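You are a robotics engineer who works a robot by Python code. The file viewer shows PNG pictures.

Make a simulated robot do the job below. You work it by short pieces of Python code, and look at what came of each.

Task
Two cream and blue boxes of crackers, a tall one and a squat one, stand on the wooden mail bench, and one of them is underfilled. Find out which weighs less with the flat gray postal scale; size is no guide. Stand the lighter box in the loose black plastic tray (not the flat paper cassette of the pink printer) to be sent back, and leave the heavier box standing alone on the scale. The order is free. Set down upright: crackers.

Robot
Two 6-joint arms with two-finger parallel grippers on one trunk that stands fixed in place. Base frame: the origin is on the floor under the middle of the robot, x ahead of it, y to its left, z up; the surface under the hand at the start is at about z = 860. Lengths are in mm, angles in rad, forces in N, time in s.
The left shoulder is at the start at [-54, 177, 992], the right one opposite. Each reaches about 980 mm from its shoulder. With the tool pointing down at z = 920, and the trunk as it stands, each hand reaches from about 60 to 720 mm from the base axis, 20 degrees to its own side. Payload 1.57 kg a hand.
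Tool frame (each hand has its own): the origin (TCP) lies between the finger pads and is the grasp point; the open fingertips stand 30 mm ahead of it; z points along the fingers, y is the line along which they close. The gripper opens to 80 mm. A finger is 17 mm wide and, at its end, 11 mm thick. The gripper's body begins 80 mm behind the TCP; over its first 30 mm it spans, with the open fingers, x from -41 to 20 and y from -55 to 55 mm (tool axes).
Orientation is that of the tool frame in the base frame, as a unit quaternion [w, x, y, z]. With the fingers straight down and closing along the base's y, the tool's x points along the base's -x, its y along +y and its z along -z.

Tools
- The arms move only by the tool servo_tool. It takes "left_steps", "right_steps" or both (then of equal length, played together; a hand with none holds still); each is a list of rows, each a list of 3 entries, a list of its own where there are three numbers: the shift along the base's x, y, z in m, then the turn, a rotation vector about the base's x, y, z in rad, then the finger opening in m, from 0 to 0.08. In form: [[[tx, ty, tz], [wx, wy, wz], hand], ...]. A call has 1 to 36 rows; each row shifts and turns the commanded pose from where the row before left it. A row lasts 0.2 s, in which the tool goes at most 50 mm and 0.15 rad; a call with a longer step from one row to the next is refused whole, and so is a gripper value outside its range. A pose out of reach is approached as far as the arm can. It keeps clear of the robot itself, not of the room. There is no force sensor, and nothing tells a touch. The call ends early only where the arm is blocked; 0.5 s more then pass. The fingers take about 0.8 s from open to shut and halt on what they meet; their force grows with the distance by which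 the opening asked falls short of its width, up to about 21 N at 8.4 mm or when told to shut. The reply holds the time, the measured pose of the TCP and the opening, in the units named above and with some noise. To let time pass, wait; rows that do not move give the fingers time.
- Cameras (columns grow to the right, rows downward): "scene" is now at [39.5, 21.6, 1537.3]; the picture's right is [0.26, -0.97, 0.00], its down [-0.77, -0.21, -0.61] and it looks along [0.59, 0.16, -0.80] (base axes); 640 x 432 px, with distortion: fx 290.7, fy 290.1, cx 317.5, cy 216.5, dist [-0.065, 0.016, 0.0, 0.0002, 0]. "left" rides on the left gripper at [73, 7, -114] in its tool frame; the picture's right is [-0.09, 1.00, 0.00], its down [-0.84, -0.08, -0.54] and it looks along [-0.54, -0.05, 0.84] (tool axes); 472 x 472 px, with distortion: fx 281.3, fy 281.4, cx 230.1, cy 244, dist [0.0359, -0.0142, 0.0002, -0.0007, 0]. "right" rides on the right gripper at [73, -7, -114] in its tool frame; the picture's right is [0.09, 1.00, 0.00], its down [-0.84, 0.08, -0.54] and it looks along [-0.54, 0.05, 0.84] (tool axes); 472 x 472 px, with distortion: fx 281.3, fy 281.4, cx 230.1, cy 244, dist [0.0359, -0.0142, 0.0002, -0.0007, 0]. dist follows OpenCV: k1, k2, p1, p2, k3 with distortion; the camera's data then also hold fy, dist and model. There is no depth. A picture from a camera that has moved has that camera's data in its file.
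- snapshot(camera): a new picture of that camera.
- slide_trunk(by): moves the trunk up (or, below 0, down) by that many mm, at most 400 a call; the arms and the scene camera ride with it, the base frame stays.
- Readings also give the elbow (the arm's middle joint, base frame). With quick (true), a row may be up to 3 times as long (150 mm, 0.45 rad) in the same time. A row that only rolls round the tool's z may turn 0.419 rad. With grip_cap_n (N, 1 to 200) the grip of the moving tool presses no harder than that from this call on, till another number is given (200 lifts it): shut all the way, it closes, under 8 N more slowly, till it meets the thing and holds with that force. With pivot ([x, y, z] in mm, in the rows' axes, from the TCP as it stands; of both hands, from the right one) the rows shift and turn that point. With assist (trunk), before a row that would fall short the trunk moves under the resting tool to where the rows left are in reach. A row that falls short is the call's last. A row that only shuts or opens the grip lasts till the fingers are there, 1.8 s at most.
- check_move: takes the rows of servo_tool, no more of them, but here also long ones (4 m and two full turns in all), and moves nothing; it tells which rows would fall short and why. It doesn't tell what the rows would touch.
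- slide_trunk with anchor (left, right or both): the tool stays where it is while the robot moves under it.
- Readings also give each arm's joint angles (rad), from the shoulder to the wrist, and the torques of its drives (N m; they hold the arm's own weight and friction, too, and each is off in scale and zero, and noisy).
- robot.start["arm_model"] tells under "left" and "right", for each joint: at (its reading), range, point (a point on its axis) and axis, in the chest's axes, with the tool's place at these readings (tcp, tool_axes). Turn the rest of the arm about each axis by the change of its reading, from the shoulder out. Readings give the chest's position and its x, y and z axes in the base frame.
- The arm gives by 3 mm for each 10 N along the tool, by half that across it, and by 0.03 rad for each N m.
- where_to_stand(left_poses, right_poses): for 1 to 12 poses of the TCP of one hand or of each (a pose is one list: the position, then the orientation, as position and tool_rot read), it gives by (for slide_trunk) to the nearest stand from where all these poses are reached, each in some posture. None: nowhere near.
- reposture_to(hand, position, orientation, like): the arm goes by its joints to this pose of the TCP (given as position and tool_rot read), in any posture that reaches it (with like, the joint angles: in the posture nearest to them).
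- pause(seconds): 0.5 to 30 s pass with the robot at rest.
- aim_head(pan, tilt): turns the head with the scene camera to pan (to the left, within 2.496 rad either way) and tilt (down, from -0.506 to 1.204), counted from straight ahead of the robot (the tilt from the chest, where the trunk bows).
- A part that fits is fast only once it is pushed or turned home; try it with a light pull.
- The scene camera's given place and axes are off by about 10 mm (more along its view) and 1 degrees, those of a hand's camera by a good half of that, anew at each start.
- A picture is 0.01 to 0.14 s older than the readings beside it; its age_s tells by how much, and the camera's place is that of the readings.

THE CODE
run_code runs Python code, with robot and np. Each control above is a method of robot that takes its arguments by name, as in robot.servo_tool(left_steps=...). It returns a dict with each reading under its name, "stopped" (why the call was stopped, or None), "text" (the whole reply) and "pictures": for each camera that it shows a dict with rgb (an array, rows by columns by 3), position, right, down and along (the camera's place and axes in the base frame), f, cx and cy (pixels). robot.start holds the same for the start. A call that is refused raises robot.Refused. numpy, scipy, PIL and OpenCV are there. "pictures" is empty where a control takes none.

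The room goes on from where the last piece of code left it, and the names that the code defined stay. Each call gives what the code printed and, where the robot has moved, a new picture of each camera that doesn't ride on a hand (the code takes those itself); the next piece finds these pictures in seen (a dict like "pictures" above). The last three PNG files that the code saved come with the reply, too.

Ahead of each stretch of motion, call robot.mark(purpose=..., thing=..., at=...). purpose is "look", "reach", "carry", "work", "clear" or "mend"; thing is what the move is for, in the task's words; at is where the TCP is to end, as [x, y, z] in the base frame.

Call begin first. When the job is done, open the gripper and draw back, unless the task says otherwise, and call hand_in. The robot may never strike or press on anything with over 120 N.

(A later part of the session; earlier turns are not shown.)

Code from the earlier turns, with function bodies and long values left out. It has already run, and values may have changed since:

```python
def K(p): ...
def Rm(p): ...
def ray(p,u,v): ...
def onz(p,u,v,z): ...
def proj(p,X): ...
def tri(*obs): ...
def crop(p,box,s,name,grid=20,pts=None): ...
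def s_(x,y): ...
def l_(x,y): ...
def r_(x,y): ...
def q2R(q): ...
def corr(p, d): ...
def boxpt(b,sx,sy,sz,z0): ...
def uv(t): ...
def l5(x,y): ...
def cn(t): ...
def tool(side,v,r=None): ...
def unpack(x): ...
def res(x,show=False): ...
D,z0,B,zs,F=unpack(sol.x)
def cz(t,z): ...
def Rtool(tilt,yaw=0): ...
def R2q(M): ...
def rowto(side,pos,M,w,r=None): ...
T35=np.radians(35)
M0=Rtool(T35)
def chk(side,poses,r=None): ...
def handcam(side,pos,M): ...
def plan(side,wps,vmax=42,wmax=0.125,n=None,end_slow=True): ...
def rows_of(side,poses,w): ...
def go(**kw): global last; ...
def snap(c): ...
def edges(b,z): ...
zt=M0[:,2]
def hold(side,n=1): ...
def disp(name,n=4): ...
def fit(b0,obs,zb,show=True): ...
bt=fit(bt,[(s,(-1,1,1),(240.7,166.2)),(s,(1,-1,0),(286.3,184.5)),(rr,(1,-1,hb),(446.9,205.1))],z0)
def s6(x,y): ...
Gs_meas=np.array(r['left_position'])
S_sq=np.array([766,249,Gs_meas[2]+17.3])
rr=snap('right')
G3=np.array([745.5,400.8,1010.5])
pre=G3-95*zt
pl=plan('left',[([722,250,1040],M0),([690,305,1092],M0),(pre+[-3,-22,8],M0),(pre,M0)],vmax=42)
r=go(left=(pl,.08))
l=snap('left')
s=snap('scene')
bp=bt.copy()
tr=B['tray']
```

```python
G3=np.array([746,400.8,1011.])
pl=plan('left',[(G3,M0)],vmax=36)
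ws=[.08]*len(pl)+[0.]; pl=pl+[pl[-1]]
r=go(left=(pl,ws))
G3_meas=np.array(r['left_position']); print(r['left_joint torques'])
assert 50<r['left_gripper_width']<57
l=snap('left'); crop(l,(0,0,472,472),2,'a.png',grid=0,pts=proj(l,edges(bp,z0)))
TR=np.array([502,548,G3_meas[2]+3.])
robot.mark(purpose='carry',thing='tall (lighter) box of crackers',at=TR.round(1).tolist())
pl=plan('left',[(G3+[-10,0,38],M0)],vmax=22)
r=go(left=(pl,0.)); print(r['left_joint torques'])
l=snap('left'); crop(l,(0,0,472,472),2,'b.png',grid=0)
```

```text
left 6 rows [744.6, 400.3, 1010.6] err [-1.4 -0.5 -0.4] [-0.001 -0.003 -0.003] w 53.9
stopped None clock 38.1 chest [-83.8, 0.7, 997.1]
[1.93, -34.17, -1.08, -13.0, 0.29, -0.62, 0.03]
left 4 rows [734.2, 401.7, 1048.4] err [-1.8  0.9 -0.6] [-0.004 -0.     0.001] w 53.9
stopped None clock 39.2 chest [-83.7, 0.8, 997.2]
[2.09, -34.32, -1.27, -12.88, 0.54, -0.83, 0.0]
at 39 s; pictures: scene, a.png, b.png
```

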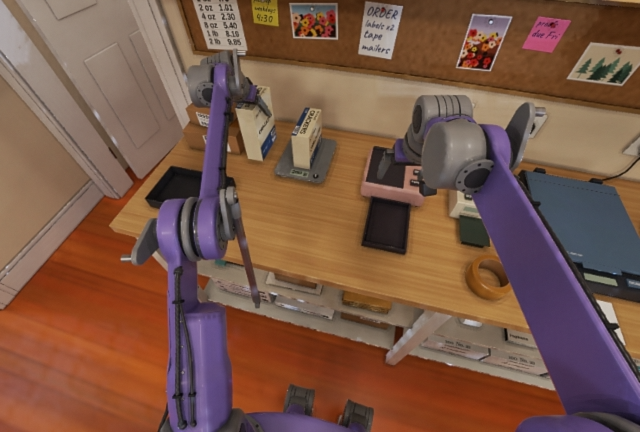

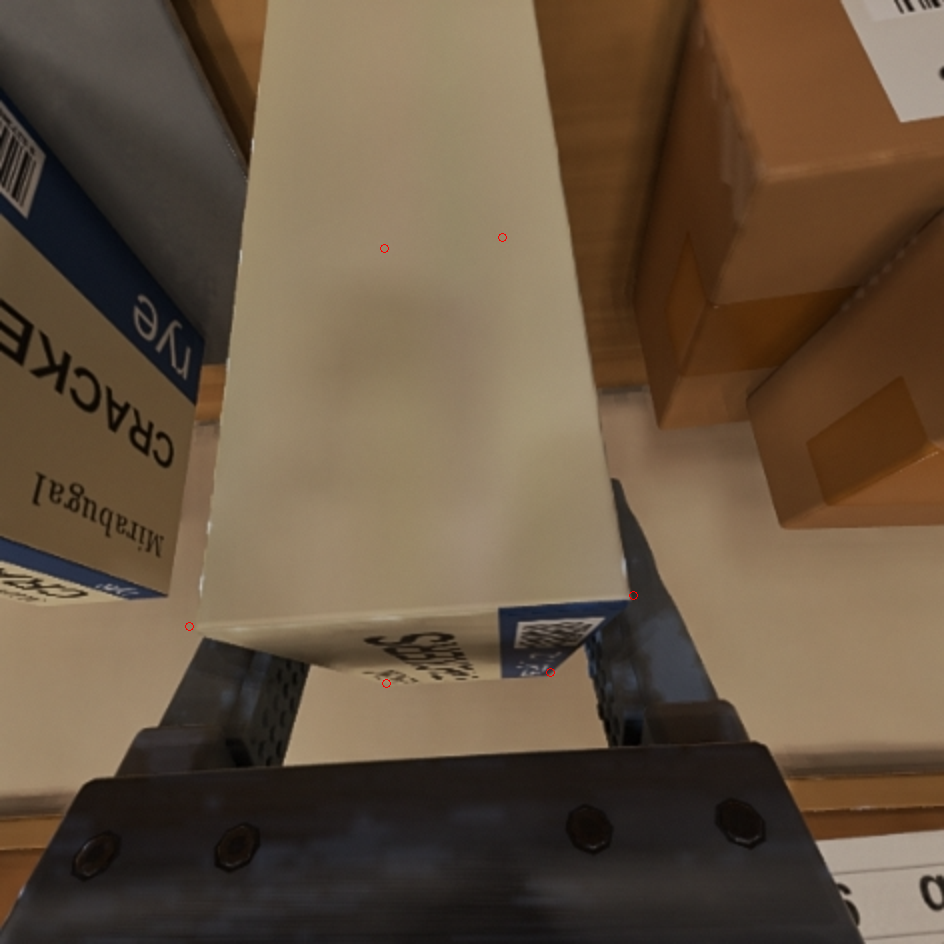

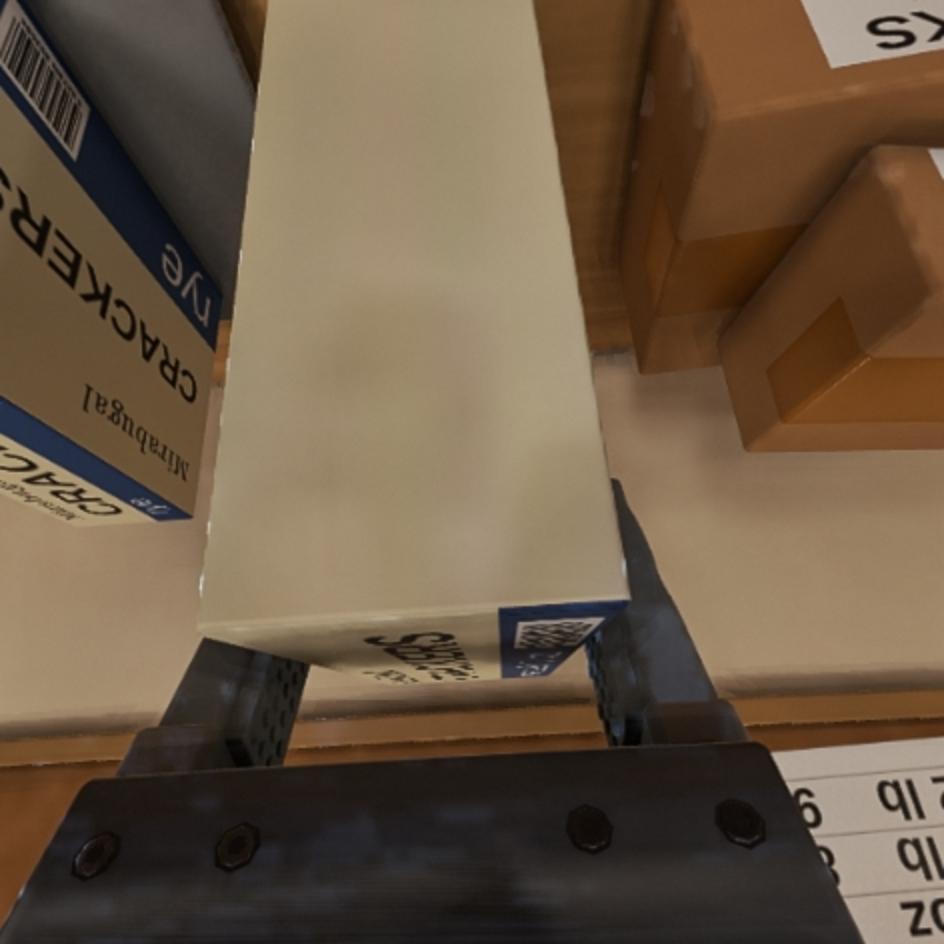

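```python
Y=lambda d: Rtool(T35,np.radians(d))
TR=np.array([503,548,G3_meas[2]+3.])
pl=plan('left',[([650,425,1080],Y(25)),([530,520,1083],Y(78)),(TR+[0,0,50],Y(90)),(TR+[0,0,8],Y(90))],vmax=32,wmax=.125)
pl.append((TR,Y(90)))
r=go(left=(pl,0.)); print(r['left_joint torques'],r['left_joint angles'])
l=snap('left'); s=snap('scene')
crop(l,(0,0,472,472),2,'a.png',grid=0)
crop(s,(110,110,270,250),6,'b.png',grid=0,pts=proj(s,edges(tr,z0)))
```

```text
left 17 rows [502.3, 548.7, 1014.8] err [-0.7  0.7  1.2] [ 0.001 -0.     0.   ] w 53.9
stopped None clock 43.1 chest [-83.9, 0.4, 997.2]
[1.88, -26.45, -1.1, -10.46, -0.19, 0.39, 0.06] [0.44, 0.49, 0.0, 1.648, -0.525, 1.213, 1.272]
at 43 s; pictures: scene, a.png, b.png
```

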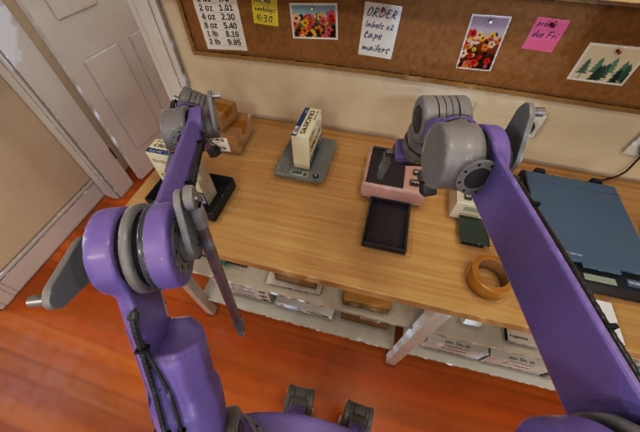

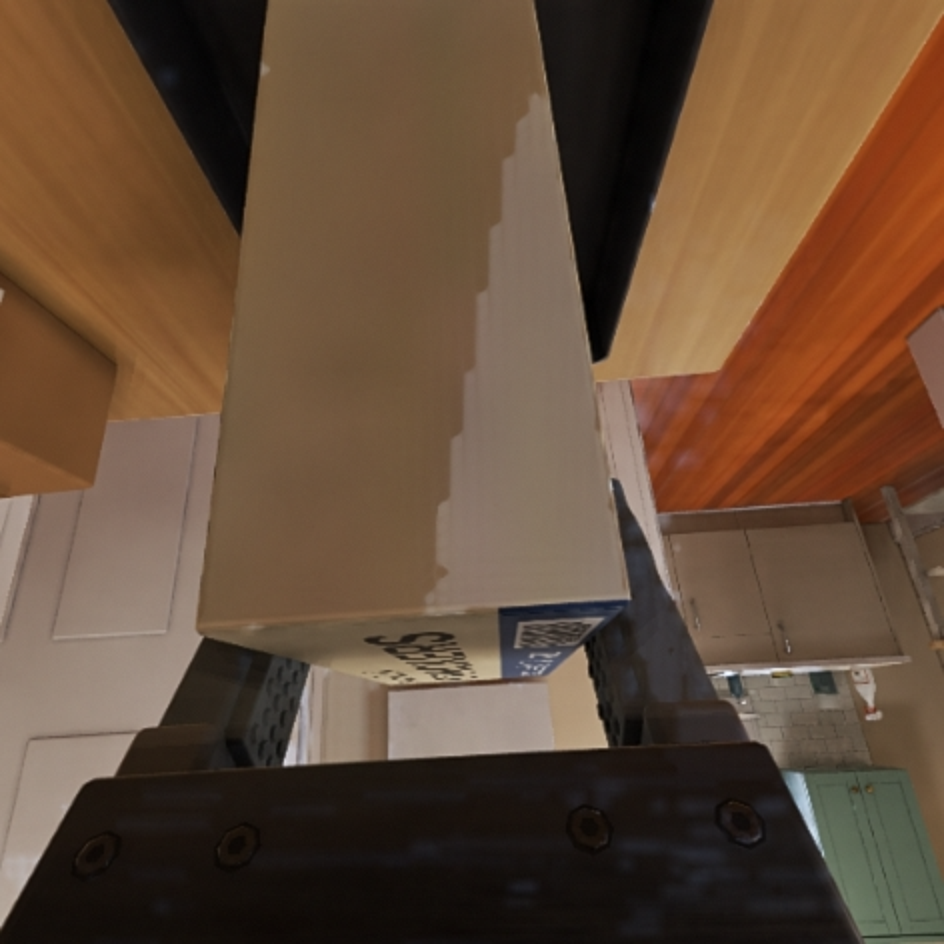

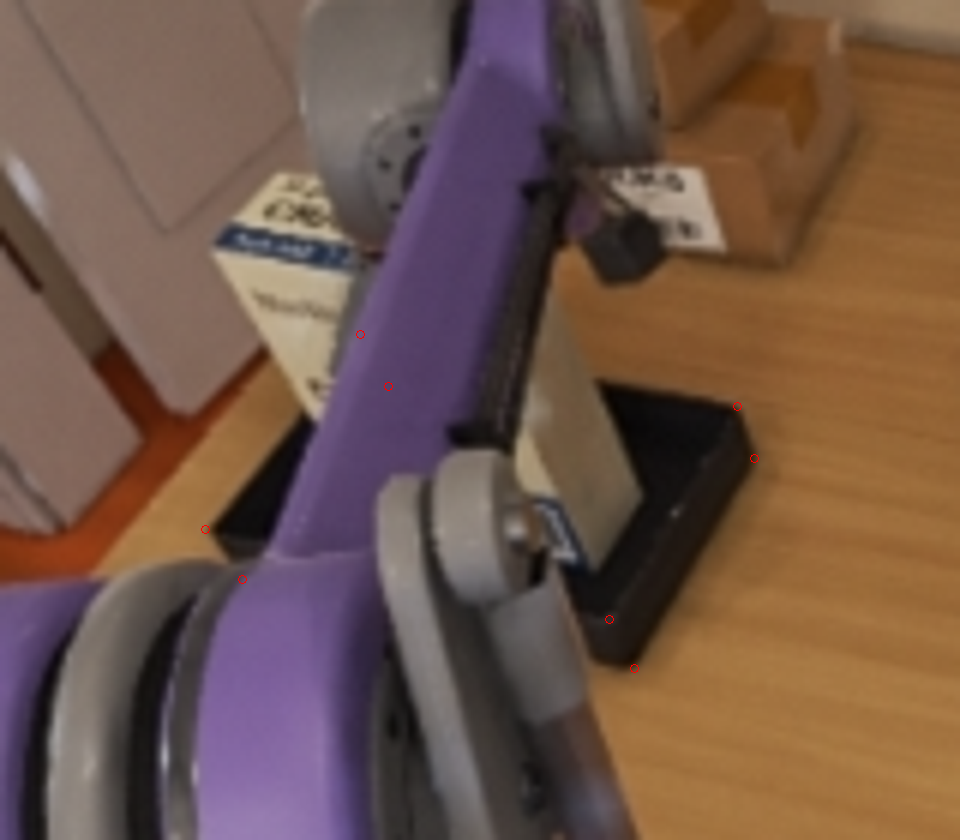

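```python
END=np.array([480,400,1150.])
robot.mark(purpose='clear',thing='tall (lighter) box of crackers',at=END.tolist())
r=go(left=(hold('left'),.08))
pl=plan('left',[(TR-90*Y(90)[:,2],Y(90)),(END,Y(85))],vmax=42)
r=go(left=(pl,.08))
l=snap('left'); s=snap('scene'); rr=snap('right')
crop(l,(0,0,472,472),2,'a.png',grid=0)
crop(s,(110,70,440,270),4,'b.png',grid=0)
crop(rr,(0,0,472,472),2,'c.png',grid=0)
```

```text
left 1 rows [503.8, 547.9, 1012.2] err [ 0.8 -0.1 -1.4] [ 0.001 -0.     0.   ] w 79.8
stopped None clock 43.8 chest [-83.9, 0.6, 997.1]
left 7 rows [478.8, 400.1, 1149.6] err [-1.2  0.1 -0.4] [ 0.002 -0.003  0.002] w 79.8
stopped None clock 45.7 chest [-83.8, 0.7, 997.1]
at 46 s; pictures: scene, a.png, b.png, c.png
```

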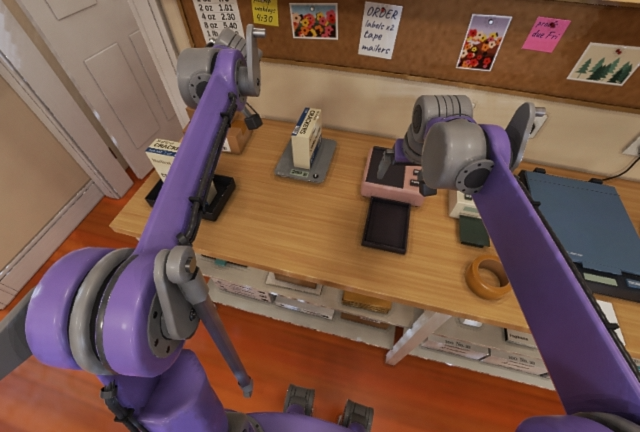

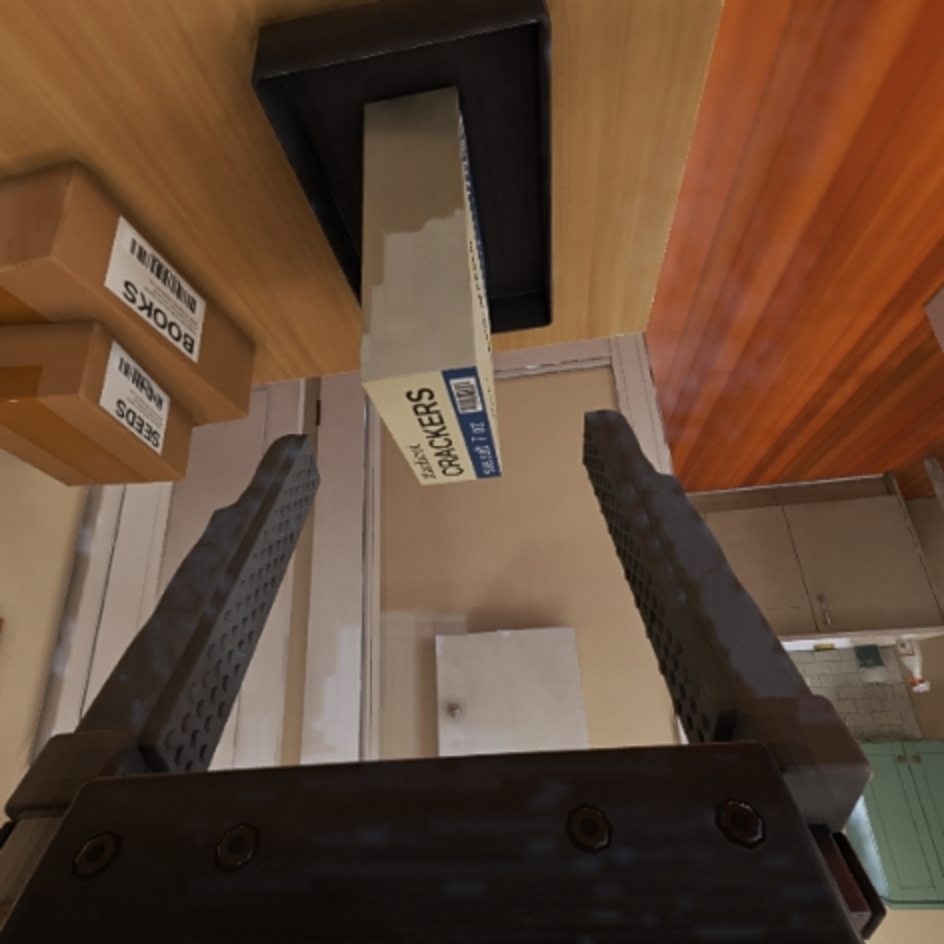

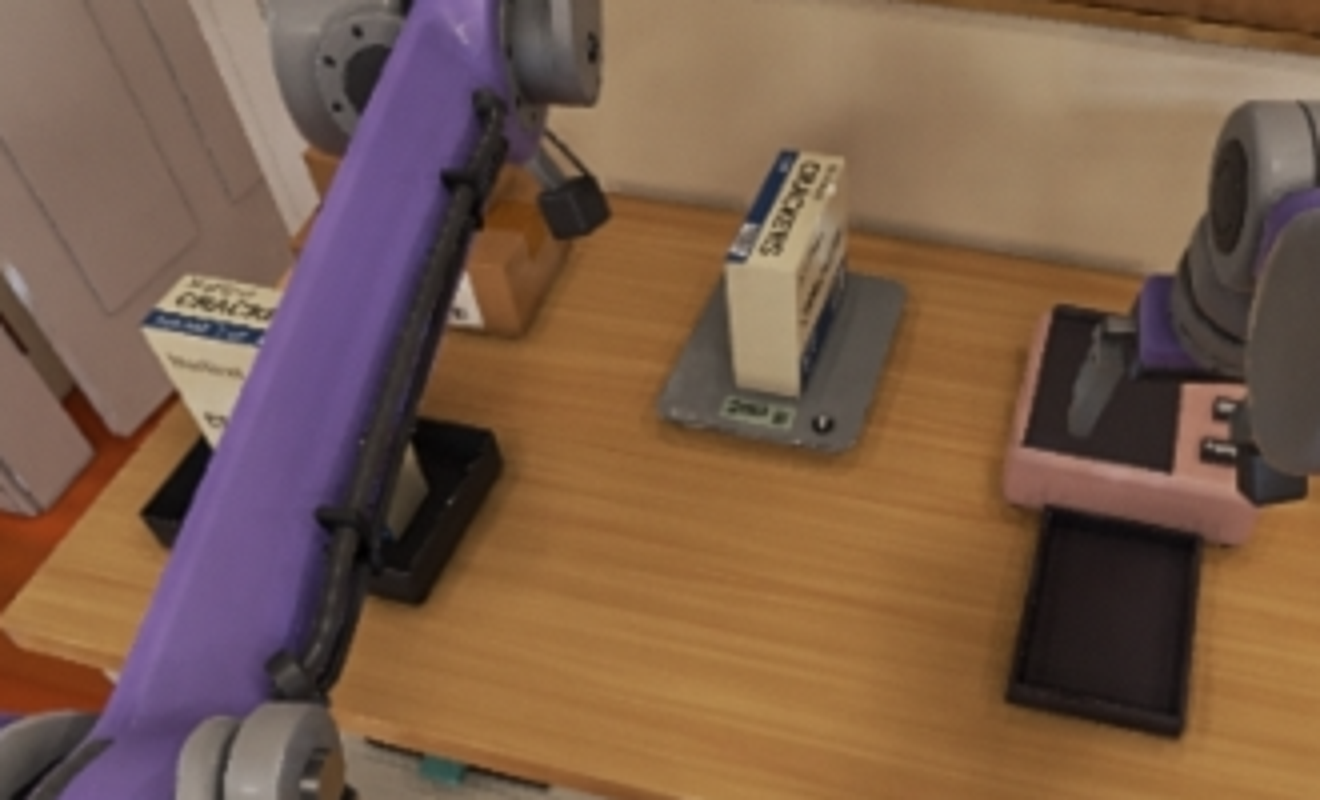

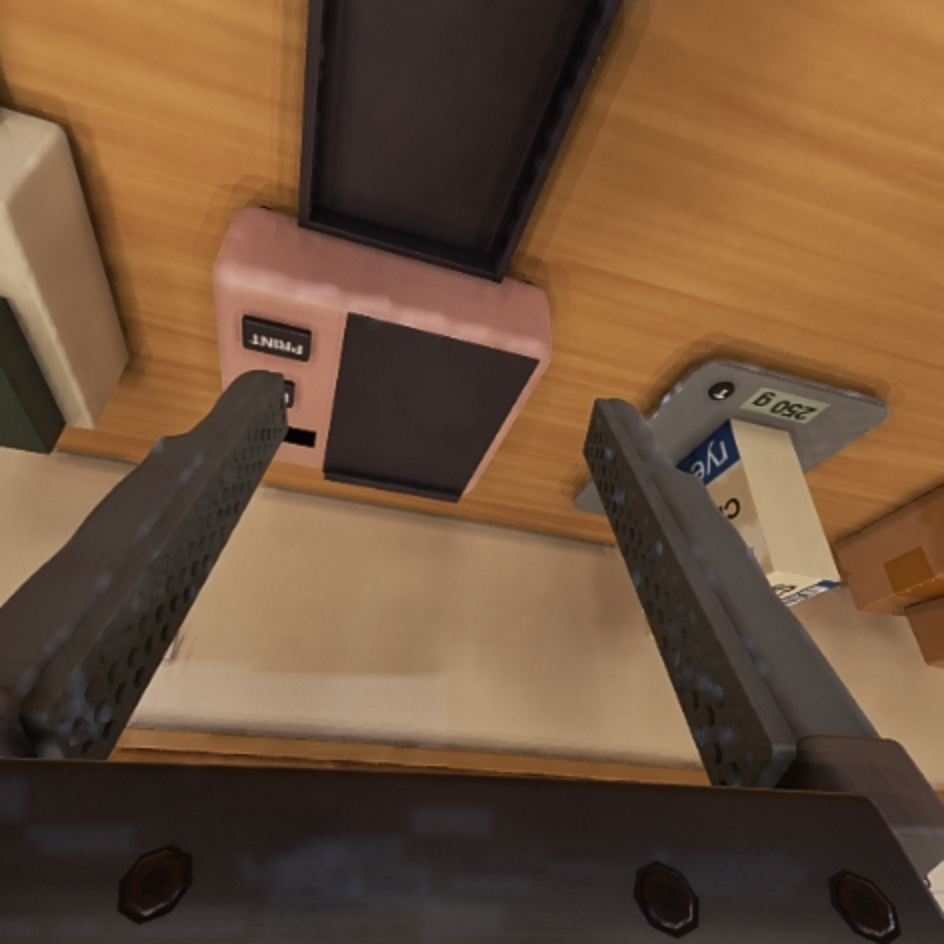

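Request:
hand_in()

```text
Handed in.
```

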